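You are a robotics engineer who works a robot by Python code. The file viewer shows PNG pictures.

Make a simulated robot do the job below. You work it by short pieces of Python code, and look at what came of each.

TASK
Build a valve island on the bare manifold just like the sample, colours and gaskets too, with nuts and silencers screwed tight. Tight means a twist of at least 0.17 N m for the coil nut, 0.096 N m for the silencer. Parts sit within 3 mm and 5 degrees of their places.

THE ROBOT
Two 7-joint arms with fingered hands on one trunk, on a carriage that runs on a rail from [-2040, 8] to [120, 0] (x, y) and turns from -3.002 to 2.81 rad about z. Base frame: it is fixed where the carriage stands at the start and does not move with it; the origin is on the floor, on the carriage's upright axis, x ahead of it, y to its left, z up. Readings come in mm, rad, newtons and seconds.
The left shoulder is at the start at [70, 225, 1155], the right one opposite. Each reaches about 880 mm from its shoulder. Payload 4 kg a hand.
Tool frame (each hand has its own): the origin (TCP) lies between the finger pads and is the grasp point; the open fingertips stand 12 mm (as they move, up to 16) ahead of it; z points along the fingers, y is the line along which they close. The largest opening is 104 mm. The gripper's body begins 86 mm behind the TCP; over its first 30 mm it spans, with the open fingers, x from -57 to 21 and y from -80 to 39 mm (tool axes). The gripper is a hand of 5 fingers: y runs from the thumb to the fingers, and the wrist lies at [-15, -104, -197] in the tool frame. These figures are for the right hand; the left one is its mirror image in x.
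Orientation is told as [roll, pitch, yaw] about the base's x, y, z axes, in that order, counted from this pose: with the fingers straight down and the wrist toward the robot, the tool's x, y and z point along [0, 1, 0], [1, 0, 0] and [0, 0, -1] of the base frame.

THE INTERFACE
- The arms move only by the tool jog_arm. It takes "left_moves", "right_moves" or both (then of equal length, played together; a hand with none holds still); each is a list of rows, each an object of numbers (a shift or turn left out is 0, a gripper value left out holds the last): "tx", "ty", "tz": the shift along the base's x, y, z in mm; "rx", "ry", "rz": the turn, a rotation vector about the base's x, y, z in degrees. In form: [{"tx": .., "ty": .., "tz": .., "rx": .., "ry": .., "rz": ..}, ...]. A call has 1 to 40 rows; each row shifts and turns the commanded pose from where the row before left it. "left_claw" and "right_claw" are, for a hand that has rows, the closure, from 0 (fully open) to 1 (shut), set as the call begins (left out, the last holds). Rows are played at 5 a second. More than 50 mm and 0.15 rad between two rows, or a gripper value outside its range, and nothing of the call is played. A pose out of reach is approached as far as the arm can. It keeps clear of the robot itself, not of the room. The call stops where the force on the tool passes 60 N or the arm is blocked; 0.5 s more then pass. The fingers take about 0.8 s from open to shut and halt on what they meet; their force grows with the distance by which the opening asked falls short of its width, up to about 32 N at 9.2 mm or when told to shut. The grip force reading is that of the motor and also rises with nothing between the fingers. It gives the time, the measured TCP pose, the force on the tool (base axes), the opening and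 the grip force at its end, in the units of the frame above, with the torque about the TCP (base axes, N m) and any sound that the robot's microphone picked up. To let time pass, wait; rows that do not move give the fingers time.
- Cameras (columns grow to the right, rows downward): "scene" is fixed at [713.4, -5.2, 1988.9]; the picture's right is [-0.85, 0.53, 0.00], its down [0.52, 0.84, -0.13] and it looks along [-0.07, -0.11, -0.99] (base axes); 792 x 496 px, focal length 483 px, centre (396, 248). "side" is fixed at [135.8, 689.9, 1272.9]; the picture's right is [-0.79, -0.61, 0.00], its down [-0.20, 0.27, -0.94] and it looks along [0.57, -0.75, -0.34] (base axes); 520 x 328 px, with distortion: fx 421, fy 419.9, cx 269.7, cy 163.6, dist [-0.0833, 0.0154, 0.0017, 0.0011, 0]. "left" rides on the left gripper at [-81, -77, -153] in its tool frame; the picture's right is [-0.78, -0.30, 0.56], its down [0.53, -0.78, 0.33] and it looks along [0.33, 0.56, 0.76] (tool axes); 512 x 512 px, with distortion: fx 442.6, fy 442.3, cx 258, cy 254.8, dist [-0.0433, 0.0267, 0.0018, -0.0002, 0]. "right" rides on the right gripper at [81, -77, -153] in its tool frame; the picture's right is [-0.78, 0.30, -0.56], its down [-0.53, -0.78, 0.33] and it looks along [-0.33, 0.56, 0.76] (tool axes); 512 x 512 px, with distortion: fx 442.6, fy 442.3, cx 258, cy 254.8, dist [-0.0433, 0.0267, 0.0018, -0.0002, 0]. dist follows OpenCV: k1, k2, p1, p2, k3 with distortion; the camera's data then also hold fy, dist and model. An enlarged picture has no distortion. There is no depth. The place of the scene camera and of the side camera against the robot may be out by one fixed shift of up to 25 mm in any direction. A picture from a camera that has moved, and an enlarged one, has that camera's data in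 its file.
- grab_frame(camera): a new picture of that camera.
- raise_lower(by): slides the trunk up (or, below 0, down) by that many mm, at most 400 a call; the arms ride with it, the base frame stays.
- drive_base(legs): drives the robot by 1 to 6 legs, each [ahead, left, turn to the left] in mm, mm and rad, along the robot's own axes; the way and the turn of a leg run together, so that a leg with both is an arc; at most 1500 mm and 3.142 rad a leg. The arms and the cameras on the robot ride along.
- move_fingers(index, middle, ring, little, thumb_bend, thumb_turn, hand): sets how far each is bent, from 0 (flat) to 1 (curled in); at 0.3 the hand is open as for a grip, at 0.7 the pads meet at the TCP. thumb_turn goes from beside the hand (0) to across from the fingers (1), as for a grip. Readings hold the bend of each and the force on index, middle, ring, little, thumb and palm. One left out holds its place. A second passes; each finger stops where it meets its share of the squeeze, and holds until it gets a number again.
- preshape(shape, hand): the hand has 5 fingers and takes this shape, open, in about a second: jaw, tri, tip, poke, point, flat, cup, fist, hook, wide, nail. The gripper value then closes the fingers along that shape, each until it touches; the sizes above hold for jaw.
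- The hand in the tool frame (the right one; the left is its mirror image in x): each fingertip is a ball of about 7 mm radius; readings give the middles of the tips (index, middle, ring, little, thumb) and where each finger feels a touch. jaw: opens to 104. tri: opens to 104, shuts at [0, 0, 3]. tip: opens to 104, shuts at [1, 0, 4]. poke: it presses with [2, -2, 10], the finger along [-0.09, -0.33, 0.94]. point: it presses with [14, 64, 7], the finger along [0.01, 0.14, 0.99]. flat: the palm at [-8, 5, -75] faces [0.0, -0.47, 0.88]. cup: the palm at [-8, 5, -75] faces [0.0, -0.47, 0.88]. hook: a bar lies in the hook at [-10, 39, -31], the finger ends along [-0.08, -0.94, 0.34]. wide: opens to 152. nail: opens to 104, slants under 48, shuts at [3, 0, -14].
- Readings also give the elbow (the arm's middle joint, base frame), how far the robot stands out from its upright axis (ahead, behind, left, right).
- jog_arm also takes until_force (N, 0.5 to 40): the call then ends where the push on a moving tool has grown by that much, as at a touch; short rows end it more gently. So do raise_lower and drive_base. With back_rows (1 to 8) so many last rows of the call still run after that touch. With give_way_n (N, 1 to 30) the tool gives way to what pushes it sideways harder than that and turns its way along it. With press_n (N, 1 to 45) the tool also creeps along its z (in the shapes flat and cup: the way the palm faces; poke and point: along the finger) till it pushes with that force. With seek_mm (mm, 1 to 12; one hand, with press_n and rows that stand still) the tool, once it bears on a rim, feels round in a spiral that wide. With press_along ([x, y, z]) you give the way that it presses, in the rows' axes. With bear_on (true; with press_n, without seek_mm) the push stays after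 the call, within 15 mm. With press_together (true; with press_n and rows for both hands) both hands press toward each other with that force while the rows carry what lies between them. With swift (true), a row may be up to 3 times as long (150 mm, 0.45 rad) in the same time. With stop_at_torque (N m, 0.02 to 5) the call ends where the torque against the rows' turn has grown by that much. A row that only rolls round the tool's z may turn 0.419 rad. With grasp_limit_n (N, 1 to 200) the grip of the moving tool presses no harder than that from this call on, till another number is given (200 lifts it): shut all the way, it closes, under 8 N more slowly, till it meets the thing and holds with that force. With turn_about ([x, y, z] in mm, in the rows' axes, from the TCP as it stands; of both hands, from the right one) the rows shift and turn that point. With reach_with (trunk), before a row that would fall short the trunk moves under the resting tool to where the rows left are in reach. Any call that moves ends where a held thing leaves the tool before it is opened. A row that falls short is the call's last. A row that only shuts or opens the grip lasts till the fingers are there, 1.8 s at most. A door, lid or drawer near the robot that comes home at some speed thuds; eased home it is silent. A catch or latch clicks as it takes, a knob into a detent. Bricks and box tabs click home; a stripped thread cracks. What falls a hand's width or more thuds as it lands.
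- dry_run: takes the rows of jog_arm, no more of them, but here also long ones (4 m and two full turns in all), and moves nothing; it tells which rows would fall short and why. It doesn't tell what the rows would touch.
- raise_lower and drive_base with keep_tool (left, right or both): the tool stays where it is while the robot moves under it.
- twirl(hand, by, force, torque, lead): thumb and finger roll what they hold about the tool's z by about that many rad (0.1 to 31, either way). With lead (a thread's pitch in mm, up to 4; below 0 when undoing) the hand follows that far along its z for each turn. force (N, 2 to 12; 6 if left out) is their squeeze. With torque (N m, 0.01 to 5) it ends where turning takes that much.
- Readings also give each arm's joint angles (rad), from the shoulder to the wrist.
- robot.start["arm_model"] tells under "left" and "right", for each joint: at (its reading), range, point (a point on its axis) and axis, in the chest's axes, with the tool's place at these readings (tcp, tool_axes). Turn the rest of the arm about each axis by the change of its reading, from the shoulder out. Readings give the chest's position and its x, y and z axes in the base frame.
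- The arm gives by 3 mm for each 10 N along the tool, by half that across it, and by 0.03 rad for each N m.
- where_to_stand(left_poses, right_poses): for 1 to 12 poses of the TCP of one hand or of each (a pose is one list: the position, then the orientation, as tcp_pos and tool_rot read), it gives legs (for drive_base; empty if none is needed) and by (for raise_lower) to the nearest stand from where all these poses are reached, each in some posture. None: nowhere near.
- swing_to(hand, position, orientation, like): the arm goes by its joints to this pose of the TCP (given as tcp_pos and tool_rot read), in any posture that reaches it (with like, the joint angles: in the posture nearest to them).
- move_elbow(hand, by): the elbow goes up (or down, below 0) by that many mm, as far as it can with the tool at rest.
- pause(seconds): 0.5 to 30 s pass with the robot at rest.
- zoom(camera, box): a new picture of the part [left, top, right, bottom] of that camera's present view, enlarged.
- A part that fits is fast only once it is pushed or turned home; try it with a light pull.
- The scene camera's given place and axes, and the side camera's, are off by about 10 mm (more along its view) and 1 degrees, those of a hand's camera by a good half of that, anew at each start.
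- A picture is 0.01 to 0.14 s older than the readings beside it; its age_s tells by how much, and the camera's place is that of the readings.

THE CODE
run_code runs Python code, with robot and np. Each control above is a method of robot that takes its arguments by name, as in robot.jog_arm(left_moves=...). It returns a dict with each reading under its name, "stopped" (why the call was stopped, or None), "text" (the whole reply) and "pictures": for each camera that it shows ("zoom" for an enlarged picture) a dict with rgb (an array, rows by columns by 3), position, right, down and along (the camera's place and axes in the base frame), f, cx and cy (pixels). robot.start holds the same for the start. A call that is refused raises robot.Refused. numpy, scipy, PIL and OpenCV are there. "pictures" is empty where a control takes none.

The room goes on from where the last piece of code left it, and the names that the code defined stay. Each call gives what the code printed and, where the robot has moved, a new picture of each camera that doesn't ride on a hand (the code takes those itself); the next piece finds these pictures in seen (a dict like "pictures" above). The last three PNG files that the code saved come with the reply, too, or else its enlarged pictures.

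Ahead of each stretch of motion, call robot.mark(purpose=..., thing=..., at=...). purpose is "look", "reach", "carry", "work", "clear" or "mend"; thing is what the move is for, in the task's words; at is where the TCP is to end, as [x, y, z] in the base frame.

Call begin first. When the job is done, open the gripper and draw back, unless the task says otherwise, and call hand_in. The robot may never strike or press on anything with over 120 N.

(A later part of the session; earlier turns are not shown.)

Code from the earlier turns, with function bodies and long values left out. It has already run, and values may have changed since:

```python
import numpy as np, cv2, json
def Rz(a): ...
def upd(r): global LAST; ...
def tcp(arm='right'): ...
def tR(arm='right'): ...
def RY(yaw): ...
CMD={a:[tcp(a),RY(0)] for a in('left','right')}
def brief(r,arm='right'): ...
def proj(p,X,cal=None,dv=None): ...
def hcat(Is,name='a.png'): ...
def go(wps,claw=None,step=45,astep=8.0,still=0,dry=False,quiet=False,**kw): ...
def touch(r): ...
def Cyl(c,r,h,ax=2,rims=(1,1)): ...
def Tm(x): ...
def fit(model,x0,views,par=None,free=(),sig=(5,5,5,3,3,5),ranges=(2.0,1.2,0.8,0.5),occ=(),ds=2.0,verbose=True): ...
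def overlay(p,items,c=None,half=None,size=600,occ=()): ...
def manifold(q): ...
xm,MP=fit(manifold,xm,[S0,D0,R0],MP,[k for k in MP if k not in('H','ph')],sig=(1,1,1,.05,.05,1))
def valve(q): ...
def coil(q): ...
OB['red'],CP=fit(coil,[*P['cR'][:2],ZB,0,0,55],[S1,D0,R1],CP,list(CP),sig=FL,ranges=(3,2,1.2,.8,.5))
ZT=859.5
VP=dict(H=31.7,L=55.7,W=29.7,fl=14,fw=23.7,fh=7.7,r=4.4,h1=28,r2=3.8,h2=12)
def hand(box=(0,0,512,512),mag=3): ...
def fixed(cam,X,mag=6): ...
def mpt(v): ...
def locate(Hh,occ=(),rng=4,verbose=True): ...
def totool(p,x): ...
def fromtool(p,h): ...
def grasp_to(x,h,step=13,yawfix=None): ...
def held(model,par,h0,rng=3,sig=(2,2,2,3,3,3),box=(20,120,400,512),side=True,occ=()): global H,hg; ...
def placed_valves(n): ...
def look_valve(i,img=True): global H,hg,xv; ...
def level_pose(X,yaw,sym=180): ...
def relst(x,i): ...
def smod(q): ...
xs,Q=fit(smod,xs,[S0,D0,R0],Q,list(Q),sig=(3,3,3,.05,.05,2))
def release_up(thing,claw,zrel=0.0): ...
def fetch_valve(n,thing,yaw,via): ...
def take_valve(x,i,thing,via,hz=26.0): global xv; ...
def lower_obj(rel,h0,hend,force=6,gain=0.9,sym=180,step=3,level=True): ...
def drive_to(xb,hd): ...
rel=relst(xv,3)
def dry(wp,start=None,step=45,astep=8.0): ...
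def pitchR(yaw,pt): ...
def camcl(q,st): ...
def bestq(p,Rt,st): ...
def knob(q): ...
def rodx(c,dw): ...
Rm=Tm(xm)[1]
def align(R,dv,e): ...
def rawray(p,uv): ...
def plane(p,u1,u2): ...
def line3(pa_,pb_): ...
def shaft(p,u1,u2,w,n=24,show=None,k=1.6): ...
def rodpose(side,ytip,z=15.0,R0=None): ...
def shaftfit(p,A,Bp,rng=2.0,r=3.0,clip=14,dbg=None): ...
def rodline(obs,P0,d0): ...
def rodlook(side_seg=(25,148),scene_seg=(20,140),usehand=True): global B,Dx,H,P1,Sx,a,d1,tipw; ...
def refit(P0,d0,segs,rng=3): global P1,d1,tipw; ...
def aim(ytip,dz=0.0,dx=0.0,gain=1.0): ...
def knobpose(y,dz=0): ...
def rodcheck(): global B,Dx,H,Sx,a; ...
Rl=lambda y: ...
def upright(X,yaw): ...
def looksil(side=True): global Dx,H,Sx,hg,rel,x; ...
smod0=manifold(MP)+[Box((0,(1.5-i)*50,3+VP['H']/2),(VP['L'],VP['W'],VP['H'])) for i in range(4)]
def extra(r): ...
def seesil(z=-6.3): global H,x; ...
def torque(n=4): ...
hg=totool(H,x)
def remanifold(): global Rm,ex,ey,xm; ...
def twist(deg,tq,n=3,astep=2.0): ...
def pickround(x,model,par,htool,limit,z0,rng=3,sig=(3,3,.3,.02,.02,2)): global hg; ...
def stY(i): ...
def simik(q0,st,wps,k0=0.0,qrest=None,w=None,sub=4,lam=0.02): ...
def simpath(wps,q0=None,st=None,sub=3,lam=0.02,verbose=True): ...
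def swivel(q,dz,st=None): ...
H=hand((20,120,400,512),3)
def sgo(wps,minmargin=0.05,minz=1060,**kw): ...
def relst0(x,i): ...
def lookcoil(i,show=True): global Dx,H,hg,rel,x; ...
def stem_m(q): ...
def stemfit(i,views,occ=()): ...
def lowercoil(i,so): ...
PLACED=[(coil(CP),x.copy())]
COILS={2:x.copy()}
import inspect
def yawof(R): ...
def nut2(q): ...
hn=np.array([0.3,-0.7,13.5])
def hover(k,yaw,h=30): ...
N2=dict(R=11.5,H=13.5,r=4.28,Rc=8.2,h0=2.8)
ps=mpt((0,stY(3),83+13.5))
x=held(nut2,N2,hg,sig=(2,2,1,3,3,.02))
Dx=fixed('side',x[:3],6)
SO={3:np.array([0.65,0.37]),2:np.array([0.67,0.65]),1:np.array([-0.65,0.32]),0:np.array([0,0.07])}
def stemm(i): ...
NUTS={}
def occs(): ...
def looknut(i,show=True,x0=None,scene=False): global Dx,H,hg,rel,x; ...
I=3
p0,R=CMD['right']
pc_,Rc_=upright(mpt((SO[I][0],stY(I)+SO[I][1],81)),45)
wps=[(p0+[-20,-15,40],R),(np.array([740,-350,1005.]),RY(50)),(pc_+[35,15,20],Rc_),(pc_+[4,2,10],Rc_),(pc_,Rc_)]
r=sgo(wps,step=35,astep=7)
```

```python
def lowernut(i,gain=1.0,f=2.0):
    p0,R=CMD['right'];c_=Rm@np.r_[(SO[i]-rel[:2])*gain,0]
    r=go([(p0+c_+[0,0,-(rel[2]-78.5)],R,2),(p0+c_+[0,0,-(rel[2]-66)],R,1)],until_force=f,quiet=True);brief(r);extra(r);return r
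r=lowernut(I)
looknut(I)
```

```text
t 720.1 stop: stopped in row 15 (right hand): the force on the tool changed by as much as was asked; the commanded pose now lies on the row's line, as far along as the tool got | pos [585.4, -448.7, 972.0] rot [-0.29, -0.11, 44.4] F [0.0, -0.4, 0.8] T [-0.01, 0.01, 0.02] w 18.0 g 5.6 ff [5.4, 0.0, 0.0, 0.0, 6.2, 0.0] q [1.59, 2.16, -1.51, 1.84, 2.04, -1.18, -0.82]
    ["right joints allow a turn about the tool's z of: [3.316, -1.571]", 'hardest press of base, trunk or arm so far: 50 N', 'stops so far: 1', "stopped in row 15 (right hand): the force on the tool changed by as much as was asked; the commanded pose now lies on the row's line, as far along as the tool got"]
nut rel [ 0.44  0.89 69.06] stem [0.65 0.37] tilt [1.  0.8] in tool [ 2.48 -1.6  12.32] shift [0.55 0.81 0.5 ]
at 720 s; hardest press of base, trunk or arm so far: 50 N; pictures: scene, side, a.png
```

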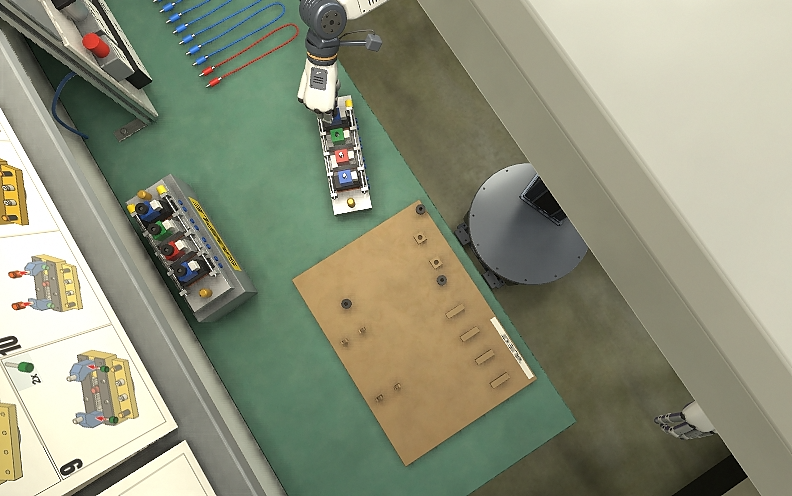

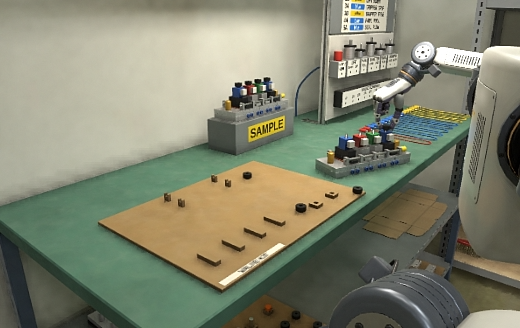

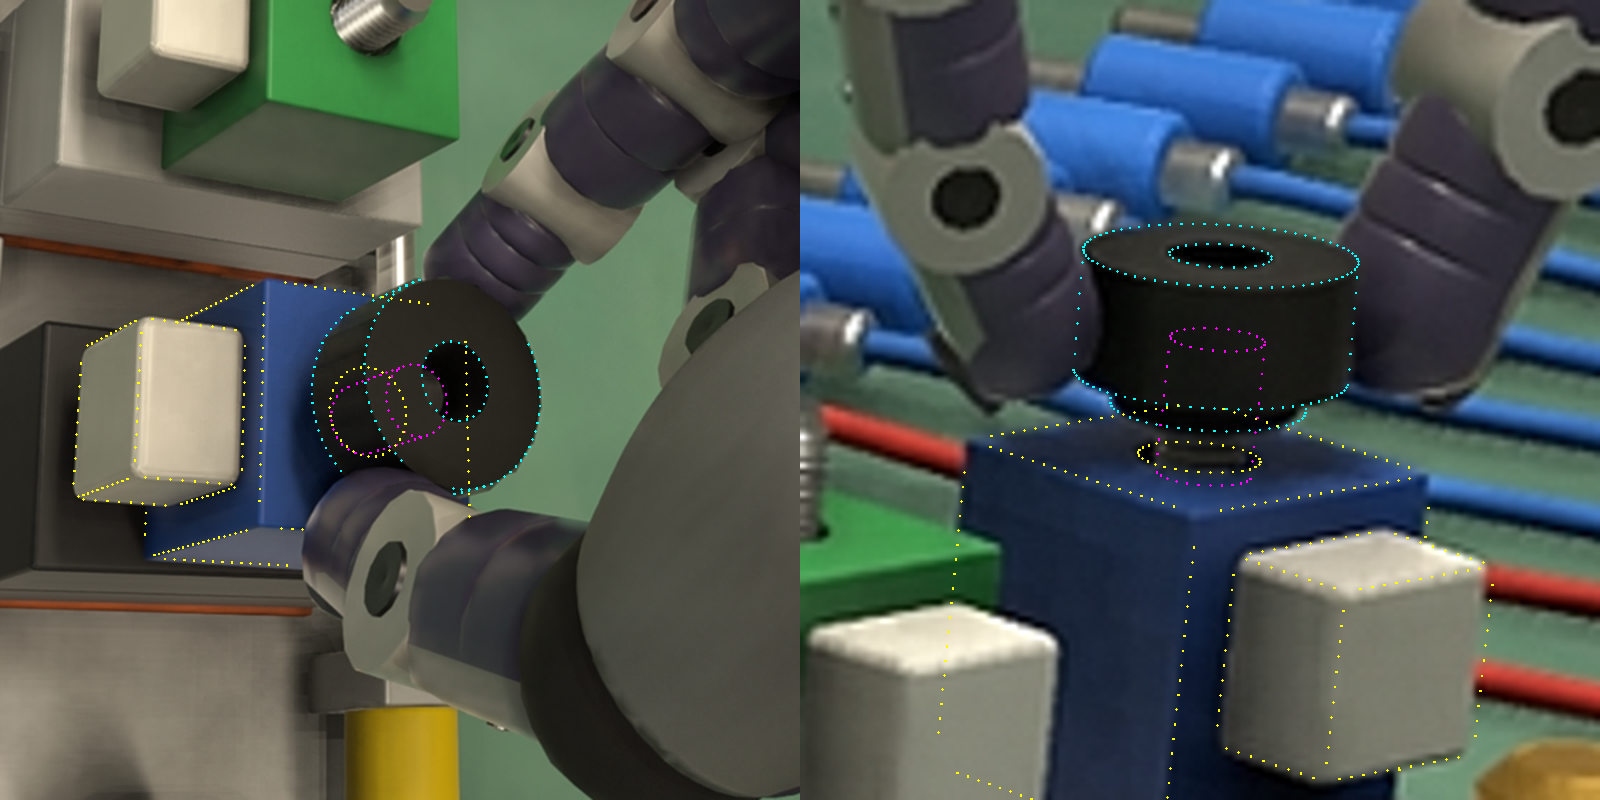

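```python
robot.mark(purpose="work",thing="coil nut on station 4",at=list(map(float,tcp()-[0,0,4])))
def centre(h=(0.3,-1.0,13.5),claw=0.73):
    global hg
    p0,R=CMD['right'];d=hg[0]-np.array(h)
    r=go([(p0,R),(p0+R@d,R)],claw=claw,quiet=True);hg=(np.array(h,float),hg[1]);return r
def twirl(by,lead=1.25,force=6,**kw):
    z0=tcp()[2];R=CMD['right'][1]
    r=upd(robot.twirl(hand='right',by=float(by),force=force,lead=lead,**kw));CMD['right']=[tcp(),tR()];brief(r);extra(r);print('   sank %.1f'%(z0-tcp()[2]));return r
z_a=rel[2]
r=centre();brief(r)
r=twirl(12)
looknut(I);print('nut sank',z_a-rel[2])
```

```text
t 721.6 stop: None | pos [584.1, -447.5, 970.7] rot [-0.29, -0.23, 44.4] F [-0.3, 0.7, -0.3] T [0.0, -0.01, -0.01] w 27.9 g 0.0 ff [0.0, 0.0, 0.0, 0.0, 0.0, 0.0] q [1.59, 2.17, -1.5, 1.85, 2.04, -1.18, -0.82]
t 759.8 stop: None | pos [585.6, -448.7, 969.6] rot [-0.29, -0.23, 44.4] F [-1.1, 0.0, 0.4] T [0.02, 0.02, 0.0] w 21.7 g 0.0 ff [0.0, 0.1, 0.0, 0.0, 0.0, 0.0] q [1.59, 2.17, -1.51, 1.85, 2.04, -1.18, -0.82]
    ['hardest press of base, trunk or arm so far: 50 N', 'stops so far: 1', 'fingers rolled: 12.008', 'strokes: 18']
   sank 1.1
nut rel [-0.52 -0.31 66.42] stem [0.65 0.37] tilt [1.1 0.7] in tool [ 1.21 -2.27 13.76] shift [0.4  1.12 0.63]
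nut sank 2.6465463839554673
at 760 s; hardest press of base, trunk or arm so far: 50 N; pictures: scene, side, a.png
```

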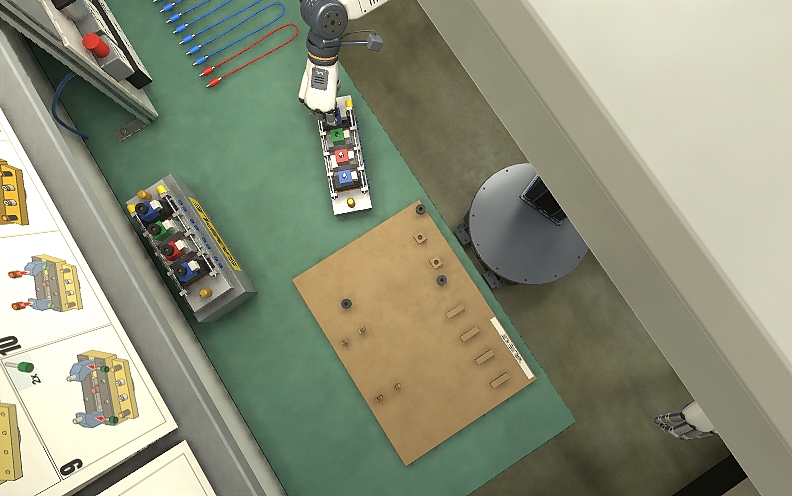

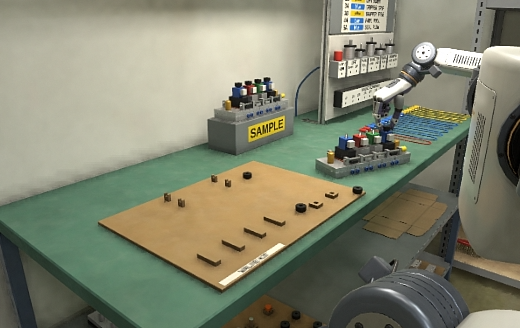

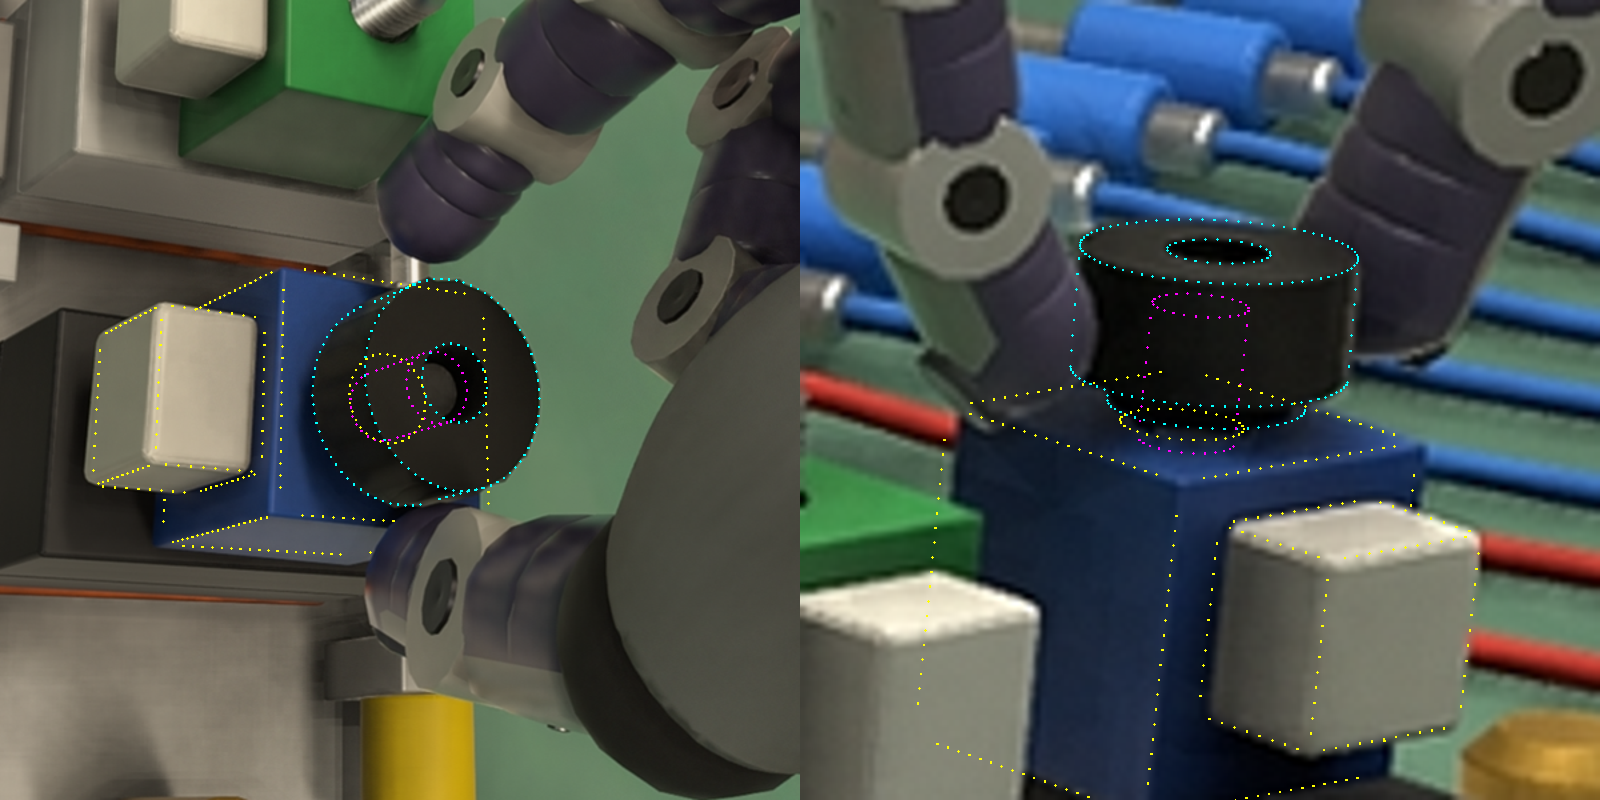

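```python
def gapnut(i,show=True):
    xc,_=fit(coil,COILS[i],[H,Dx],CP,sig=(1.5,1.5,.5,1,1,3),occ=[(nut2(N2),x)]+[(coil(CP),v) for k,v in COILS.items() if k!=i],verbose=False)
    COILS[i]=xc;rc=relst0(xc,i);g=rel[2]-rc[2]-CP['H']
    PLACED[:]=[(coil(CP),v) for v in COILS.values()]
    print('coil rel',rc,'gap %.2f'%g,'nut top %.2f'%(rel[2]+N2['H']))
    if show: hcat([overlay(H,[(nut2(N2),x),(coil(CP),xc)],c=proj(H,x[:3]+[0,0,3])[0],half=330,size=800,occ=[(nut2(N2),x)]),overlay(Dx,[(nut2(N2),x),(coil(CP),xc)],c=proj(Dx,x[:3]+[0,0,0])[0],half=70,size=800,occ=[(nut2(N2),x)])],'a.png')
    return g
print(CP)
g=gapnut(I)
```

```text
{'H': 29.554060637163605, 'L': 27.713289518278806, 'W': 27.625784099297423, 'cl': 12.888309586284773, 'cw': 17.474921851534727, 'ch': 16.8619321870289, 'cz': 16.77345928477258, 'r': 5.15182749100807}
coil rel [-0.11  0.27 34.89  0.   -0.04 -2.38] gap 1.98 nut top 79.92
at 760 s; hardest press of base, trunk or arm so far: 50 N; pictures: a.png
```

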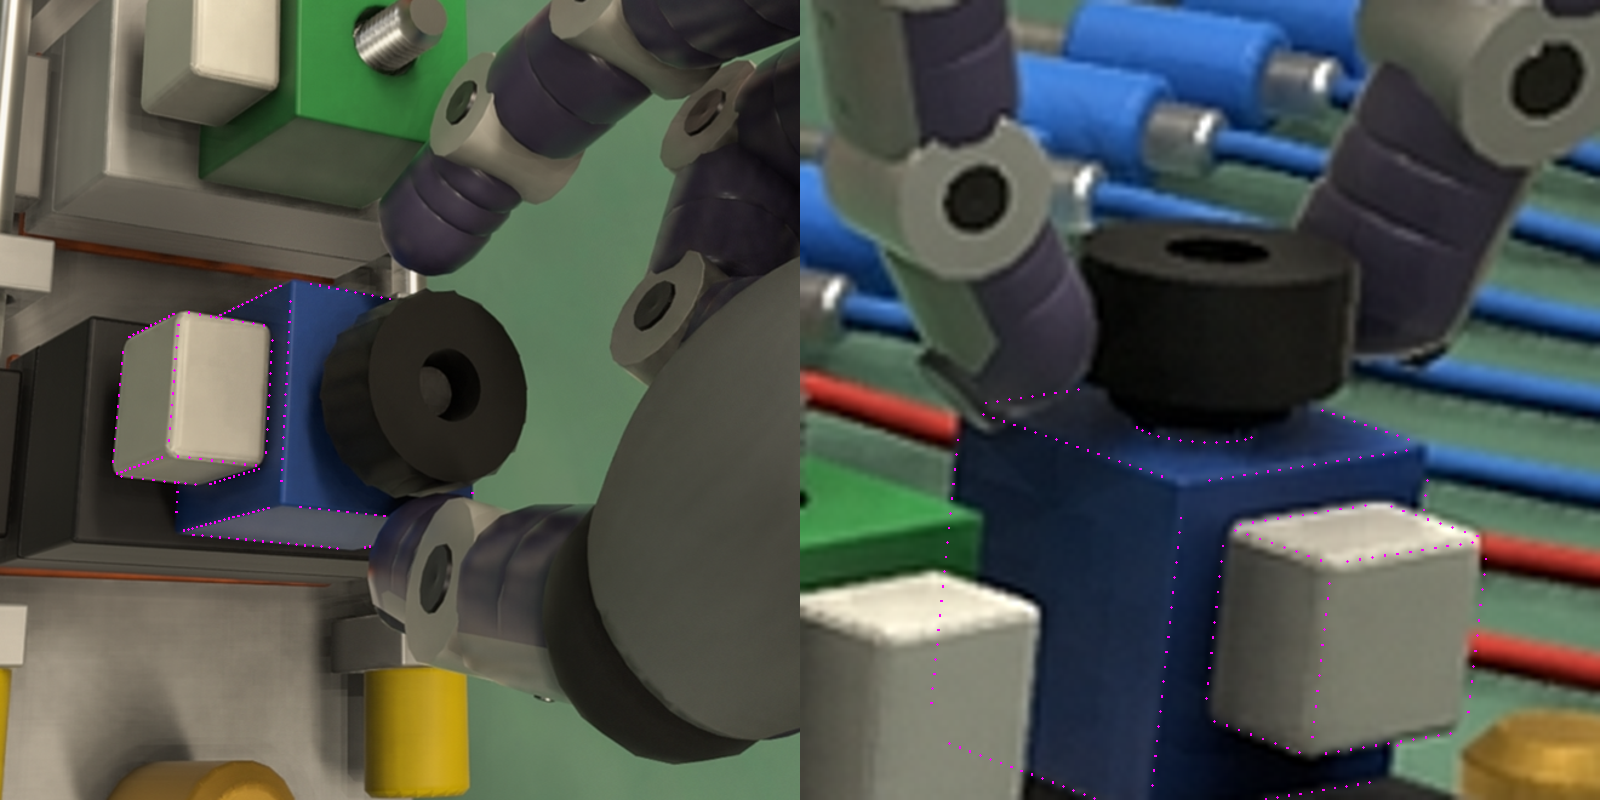

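```python
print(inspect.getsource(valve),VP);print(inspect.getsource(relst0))
Hw=hand((0,0,512,512),3) if False else None
def fitvalve(i,views):
    x0=np.r_[mpt((0,stY(i),0)),0,0,xm[5]]
    occ=[(coil(CP),v) for v in COILS.values()]+[(nut2(N2),x)]+[(manifold(MP),xm)]
    best=None
    xv_,_=fit(valve,x0+[0,0,VZ,0,0,0],views,VP,sig=(1.5,1.5,1,1,1,3),occ=occ,verbose=True)
    print('valve rel',relst0(xv_,i));return xv_,occ
print([k for k in Q]) ; print(Q)
VZ=2.0
Dv=fixed('side',mpt((0,stY(I),25)),6)
Sv=fixed('scene',mpt((0,stY(I),25)),6)
xv_,oc=fitvalve(I,[H,Dv])
hcat([overlay(H,[(valve(VP),xv_)],c=proj(H,xv_[:3]+[0,0,25])[0],half=400,size=800,occ=oc),overlay(Dv,[(valve(VP),xv_)],c=proj(Dv,xv_[:3]+[0,0,20])[0],half=130,size=800,occ=oc)],'a.png')
```

```text
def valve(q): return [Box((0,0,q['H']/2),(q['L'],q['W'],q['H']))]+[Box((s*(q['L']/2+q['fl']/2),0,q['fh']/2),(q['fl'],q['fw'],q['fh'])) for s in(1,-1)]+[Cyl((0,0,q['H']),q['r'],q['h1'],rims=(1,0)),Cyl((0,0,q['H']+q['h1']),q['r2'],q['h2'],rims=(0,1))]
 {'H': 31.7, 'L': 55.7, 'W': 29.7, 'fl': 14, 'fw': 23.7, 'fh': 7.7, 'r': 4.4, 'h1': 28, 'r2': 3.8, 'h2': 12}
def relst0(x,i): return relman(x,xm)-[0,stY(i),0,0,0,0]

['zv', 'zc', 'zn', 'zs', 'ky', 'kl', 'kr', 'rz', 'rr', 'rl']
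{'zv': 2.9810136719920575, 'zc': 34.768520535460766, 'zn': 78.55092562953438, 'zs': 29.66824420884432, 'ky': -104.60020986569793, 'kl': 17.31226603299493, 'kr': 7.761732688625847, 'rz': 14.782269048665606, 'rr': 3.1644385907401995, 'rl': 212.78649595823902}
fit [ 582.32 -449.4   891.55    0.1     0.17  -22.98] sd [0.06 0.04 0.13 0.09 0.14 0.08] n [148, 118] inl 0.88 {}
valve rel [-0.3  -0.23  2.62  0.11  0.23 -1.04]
at 760 s; hardest press of base, trunk or arm so far: 50 N; pictures: a.png
```

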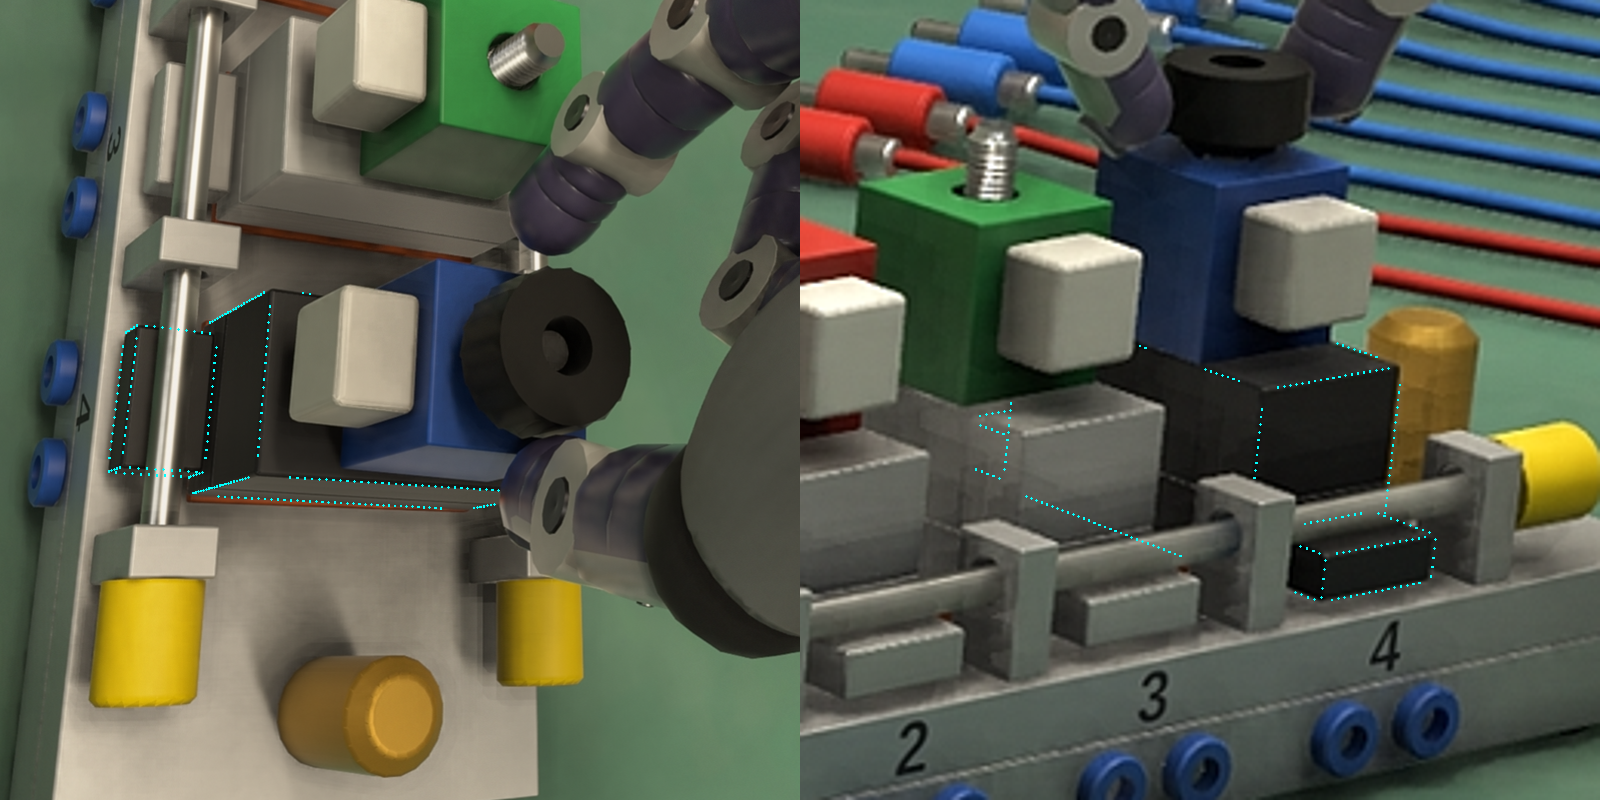

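```python
z_a=rel[2]
r=twirl(4.0)
looknut(I,show=False);print('nut sank',z_a-rel[2]);g=gapnut(I)
```

```text
t 776.5 stop: None | pos [585.1, -449.4, 968.1] rot [-0.29, -0.23, 44.4] F [0.4, 0.2, -0.9] T [0.04, -0.01, -0.03] w 24.9 g 0.0 ff [0.0, 0.0, 0.0, 0.0, 0.1, 0.0] q [1.59, 2.17, -1.51, 1.85, 2.04, -1.18, -0.83]
    ['hardest press of base, trunk or arm so far: 50 N', 'stops so far: 1', 'fingers rolled: 4.049', 'strokes: 7']
   sank 1.5
nut rel [-0.6  -0.19 65.53] stem [0.65 0.37] tilt [1.  0.5] in tool [ 1.34 -2.   13.91] shift [ 0.56 -0.01 -0.04]
nut sank 0.8923268513640039
coil rel [-0.22  0.24 34.8   0.06  0.06 -2.72] gap 1.18 nut top 79.03
at 777 s; hardest press of base, trunk or arm so far: 50 N; pictures: scene, side, a.png
```

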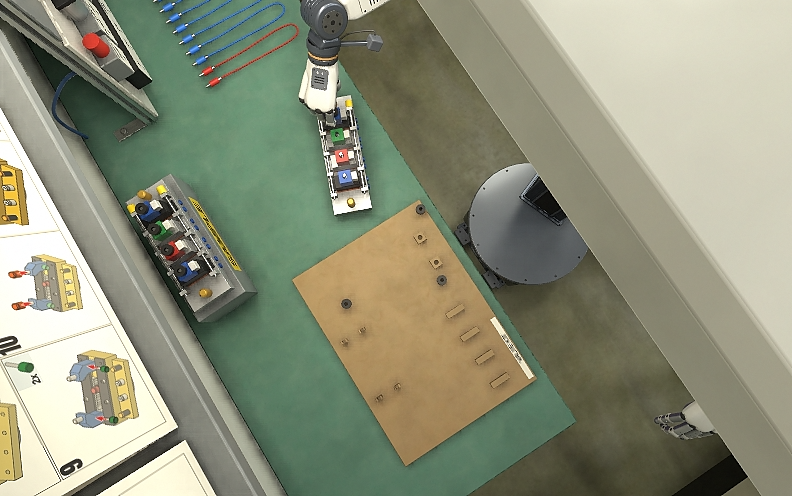

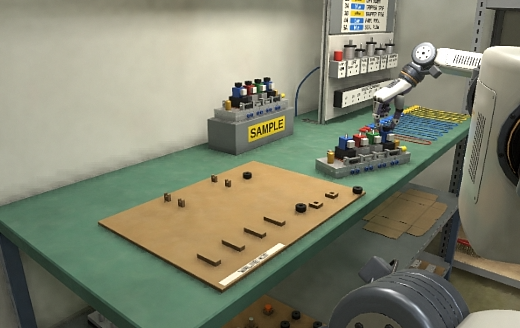

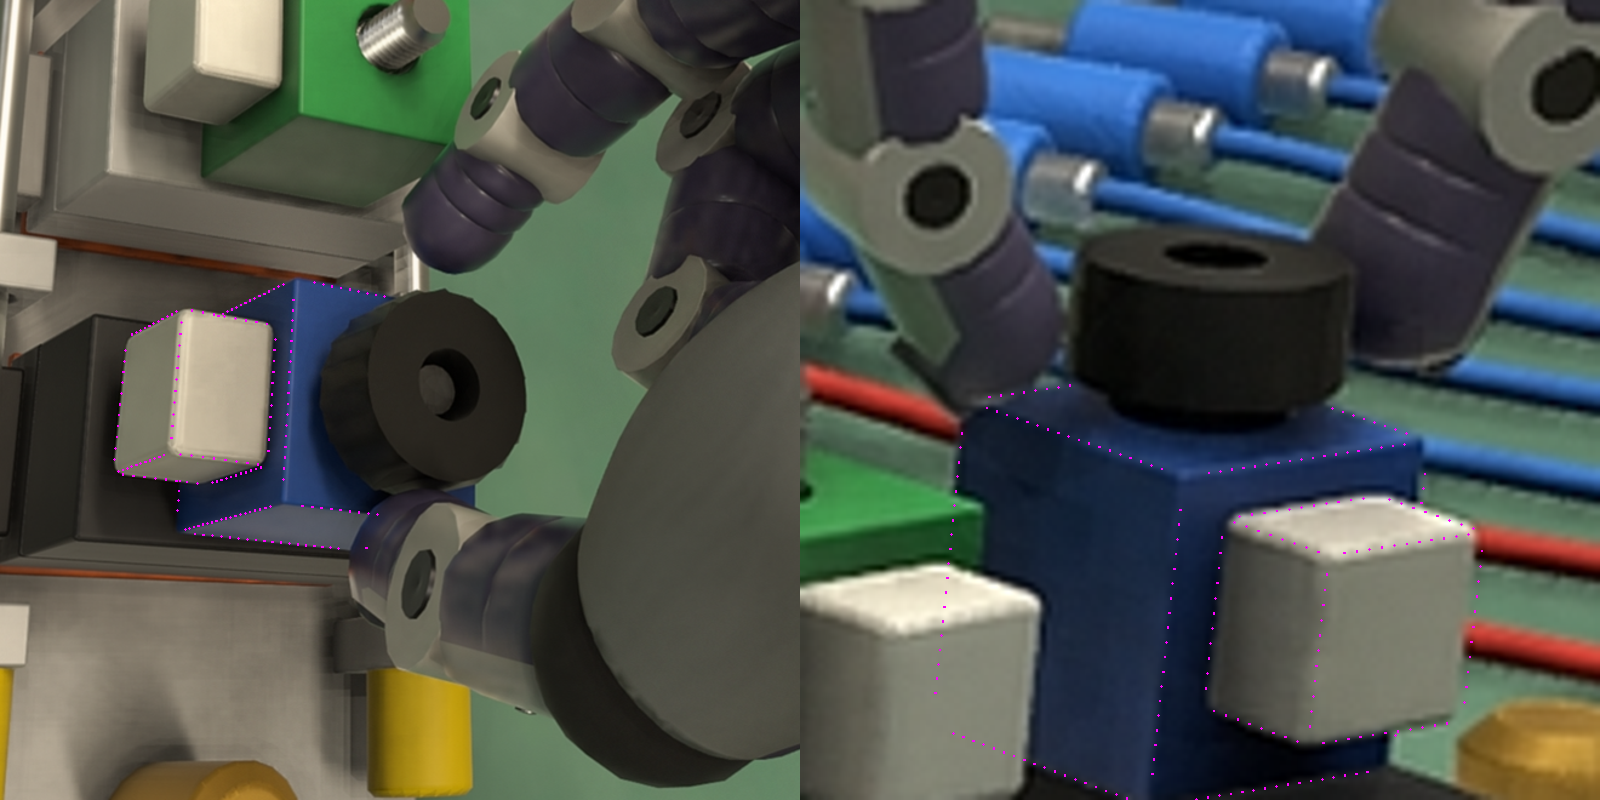

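```python
z_a=rel[2]
r=twirl(1.4)
looknut(I,show=False);print('nut sank',z_a-rel[2]);g=gapnut(I)
p0,R=CMD['right']
for d in (40,70,100,130): simpath([(p0,Rz(np.radians(-d))@R)])
```

```text
t 785.6 stop: None | pos [585.0, -449.5, 968.1] rot [-0.29, -0.23, 44.4] F [0.7, 0.0, 0.8] T [-0.01, 0.01, 0.02] w 26.2 g 0.1 ff [0.0, 0.0, 0.0, 0.0, 0.1, 0.1] q [1.59, 2.17, -1.51, 1.85, 2.04, -1.18, -0.83]
    ['hardest press of base, trunk or arm so far: 50 N', 'stops so far: 1', 'fingers rolled: 1.379', 'strokes: 3']
   sank 0.0
nut rel [-0.53  0.1  65.24] stem [0.65 0.37] tilt [0.9 1. ] in tool [ 1.48 -1.73 14.09] shift [ 0.67 -0.1  -0.15]
nut sank 0.2876493256879229
coil rel [-0.17  0.48 34.86 -0.25 -0.08 -2.73] gap 0.83 nut top 78.74
margin 0.28 (j2 row 6/6) end [ 1.4   2.29 -1.44  2.12  1.58 -0.87  0.14] elbow end [ 163. -511. 1182.] z min 1145 max 1182 cam 109.0 err 0.0
margin 0.26 (j4 row 9/9) end [ 1.33  2.25 -1.38  2.26  1.15 -1.06  0.98] elbow end [ 180. -514. 1195.] z min 1145 max 1194 cam 109.0 err 0.0
margin 0.22 (j4 row 12/13) end [ 1.29  2.09 -1.32  2.28  1.03 -1.48  1.59] elbow end [ 233. -523. 1190.] z min 1145 max 1194 cam 110.0 err 0.0
margin 0.13 (j6 row 17/17) end [ 1.27  1.89 -1.27  2.19  1.1  -1.88  2.07] elbow end [ 297. -525. 1176.] z min 1145 max 1194 cam 110.0 err 0.0
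at 786 s; hardest press of base, trunk or arm so far: 50 N; pictures: scene, side, a.png
```

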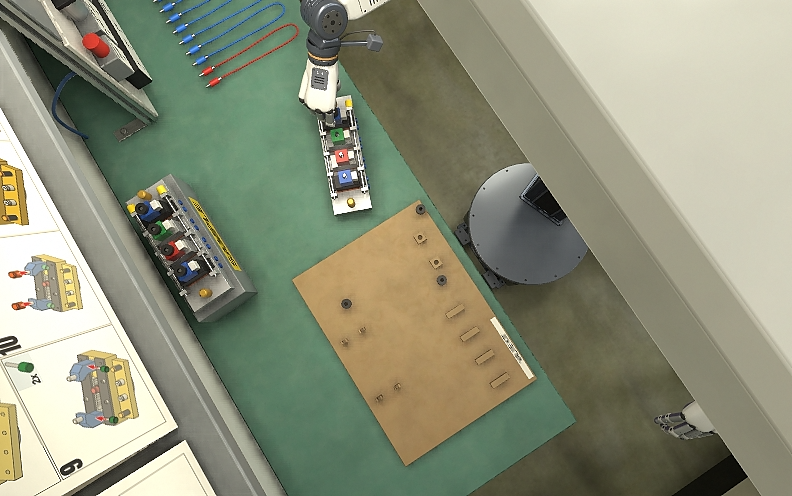

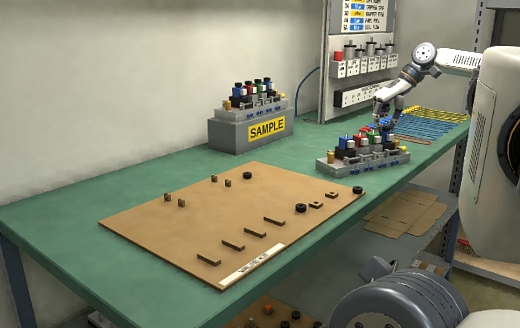

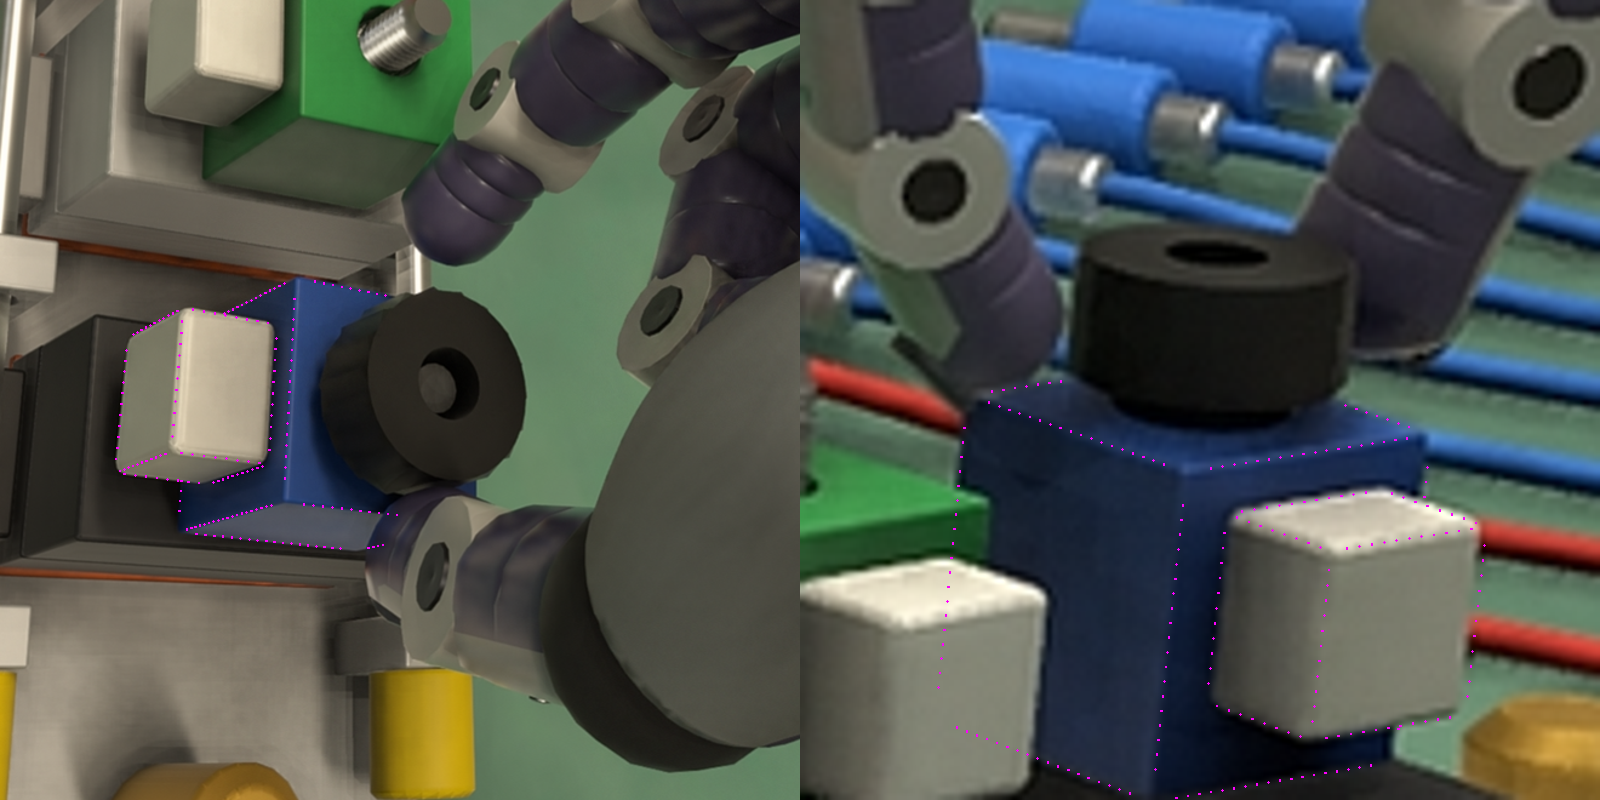

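```python
r=centre((0.3,-1.0,13.2));
r=go([],still=4,claw=1.0,grasp_limit_n=26);touch(r)
looknut(I,show=False)
r=twist(78,0.08)
looknut(I,show=False);g=gapnut(I)
```

```text
t 788.2 stop: None | pos [582.6, -448.2, 967.2] rot [-0.17, -0.23, 44.4] F [0.9, -0.5, -0.1] T [0.0, 0.01, 0.02] w 17.1 g 11.4 ff [11.3, 0.1, 0.0, 0.0, 11.3, 0.0] q [1.59, 2.17, -1.52, 1.85, 2.04, -1.17, -0.83]
    ["right joints allow a turn about the tool's z of: [3.316, -1.571]", 'hardest press of base, trunk or arm so far: 50 N', 'stops so far: 1']
   tips [0.3, 15.1, 4.3] [-7.8, -3.8, -57.3] [-0.2, -18.5, 2.7] touch [[-0.8, 11.4, 3.9], None, None, None, [-0.5, -12.8, 3.2]]
nut rel [-0.09 -0.28 65.23] stem [0.65 0.37] tilt [0.9 0.2] in tool [-0.57 -1.39 12.32] shift [ 0.86  0.13 -0.34]
t 797.1 stop: None | pos [583.4, -448.5, 966.3] rot [-0.52, -0.34, -33.35] F [0.4, -0.2, -0.2] T [0.0, -0.05, 0.07] w 15.2 g 26.0 ff [23.4, 0.0, 0.0, 0.0, 22.5, 0.1] q [1.31, 2.22, -1.37, 2.29, 1.08, -1.16, 1.17]
    ["right joints allow a turn about the tool's z of: [1.92, -2.967]", 'hardest press of base, trunk or arm so far: 50 N', 'stops so far: 1']
   tips [0.3, 15.1, 4.3] [-8.3, -3.0, -59.3] [-0.4, -15.5, 2.4] touch [[-1.1, 12.7, 3.8], None, None, None, [-0.8, -12.6, 3.9]]
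nut rel [-0.45 -0.44 65.33] stem [0.65 0.37] tilt [ 0.3 -0.8] in tool [-1.57 -0.57 12.59] shift [-0.06 -0.7   0.78]
coil rel [-0.25  0.4  35.19  0.59 -0.13 -3.54] gap 0.59 nut top 78.83
at 797 s; hardest press of base, trunk or arm so far: 50 N; pictures: scene, side, a.png
```

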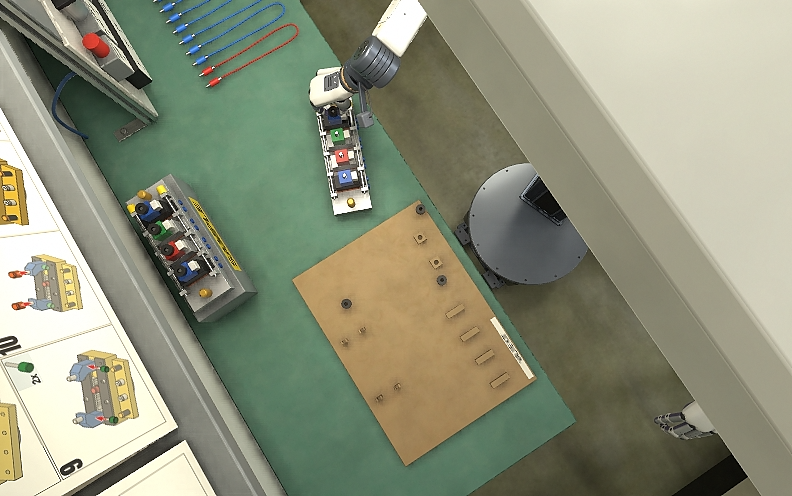

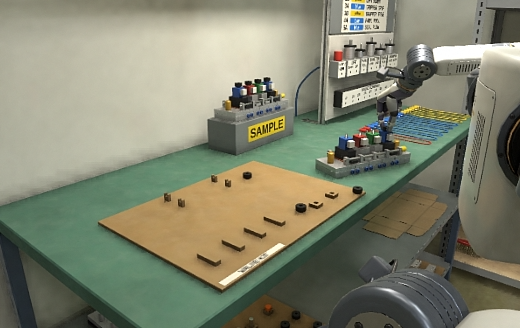

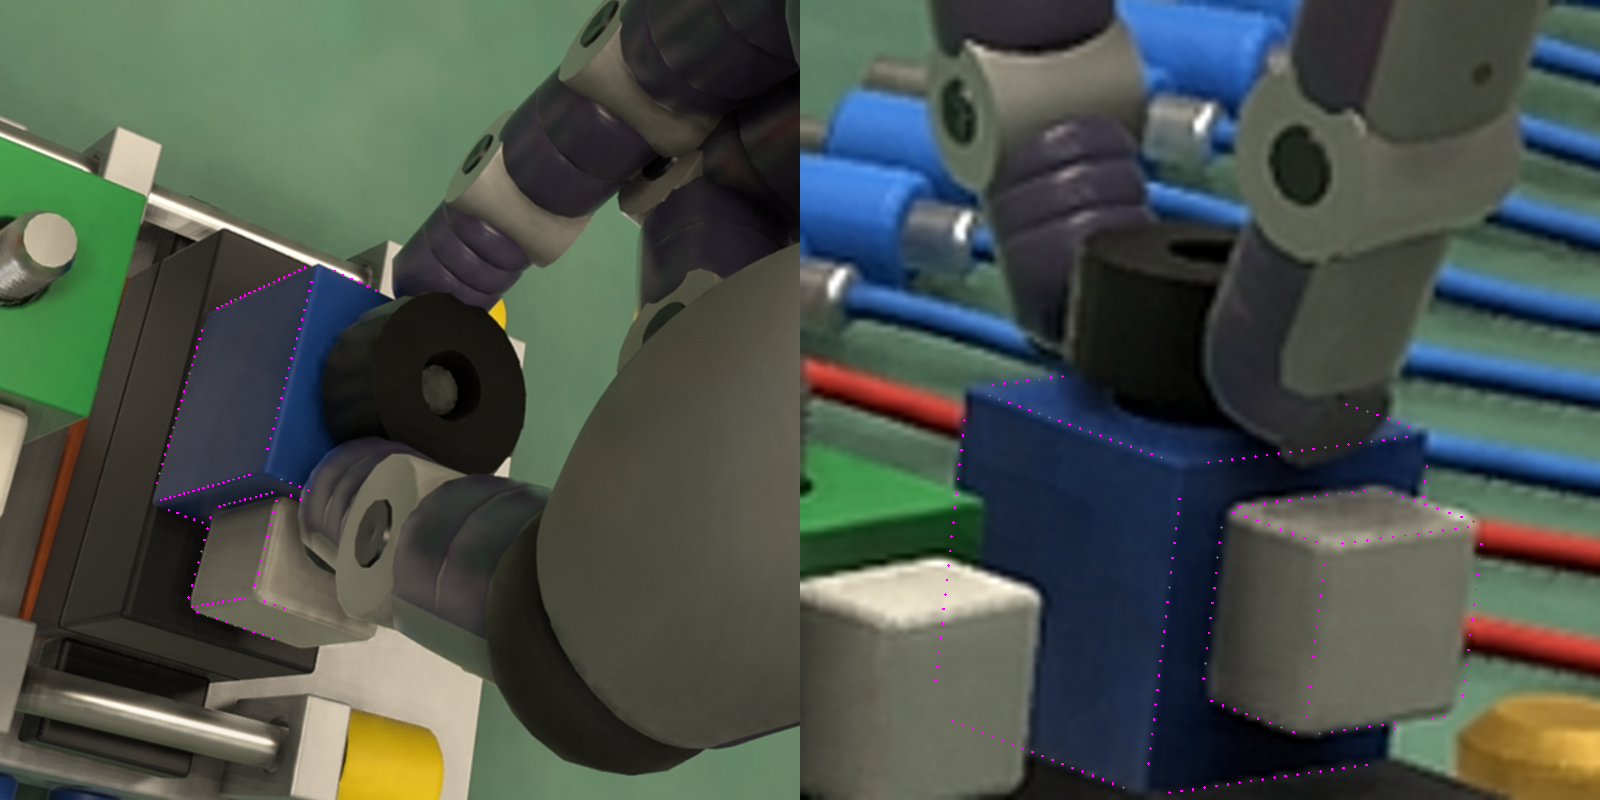

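```python
def yaws(i,scene=False,n=1):
    out=[]
    for k in range(n):
        Hh=hand((0,120,392,512),3);oc_=[(nut2(N2),x)]+occs();locate(Hh,occ=oc_,verbose=False)
        Dv=fixed('side',mpt((0,stY(i),45)),6);V=[Hh,Dv]+([fixed('scene',mpt((0,stY(i),45)),6)] if scene else [])
        oc=[(nut2(N2),x)]+[(coil(CP),v) for kk,v in COILS.items() if kk!=i]
        res_=[]
        for views in ([Hh],[Dv],V):
            xc,_=fit(coil,COILS[i],views,CP,sig=(1,1,.3,.3,.3,3),occ=oc,verbose=False)
            xv,_=fit(valve,np.r_[mpt((0,stY(i),2.8)),0,0,xm[5]-1],views,VP,sig=(1,1,.3,.3,.3,3),occ=[(coil(CP),v) for v in COILS.values()]+[(nut2(N2),x),(manifold(MP),xm)],verbose=False)
            print('coil',relst0(xc,i),'valve',relst0(xv,i))
        print('  dv',Hh['dv'][:3],np.degrees(Hh['dv'][3:]))
    return Hh,Dv,xc,xv
Hh,Dv,xc,xv_=yaws(I,n=2)
hcat([overlay(Hh,[(coil(CP),xc),(valve(VP),xv_)],c=proj(Hh,xc[:3]+[0,0,5])[0],half=380,size=900),overlay(Dv,[(coil(CP),xc),(valve(VP),xv_)],c=proj(Dv,xc[:3]+[0,0,5])[0],half=110,size=900)],'a.png')
```

```text
coil [-0.35  0.53 35.3   0.77 -0.21 -3.23] valve [-0.39 -0.02  3.09 -0.07 -0.35 -1.3 ]
coil [ 0.39 -0.43 35.26 -0.84 -0.63 -3.69] valve [ 0.51 -0.18  2.92  0.6   0.23 -1.53]
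coil [-0.35  0.5  35.34  0.51 -0.26 -3.77] valve [-0.48  0.16  3.57 -0.1  -0.32 -1.36]
  dv [-0.13 -0.59  0.82] [-0.25 -0.31  0.15]
coil [-0.36  0.52 35.34  0.77 -0.23 -3.3 ] valve [-0.4  -0.01  3.12 -0.05 -0.36 -1.3 ]
coil [ 0.2  -0.21 35.26 -0.7  -0.42 -3.66] valve [ 0.52 -0.33  3.04  0.15  0.   -2.04]
coil [-0.38  0.51 35.37  0.51 -0.25 -3.77] valve [-0.48  0.14  3.58 -0.11 -0.34 -1.37]
  dv [-0.16 -0.61  0.83] [-0.23 -0.33  0.16]
at 797 s; hardest press of base, trunk or arm so far: 50 N; pictures: a.png
```

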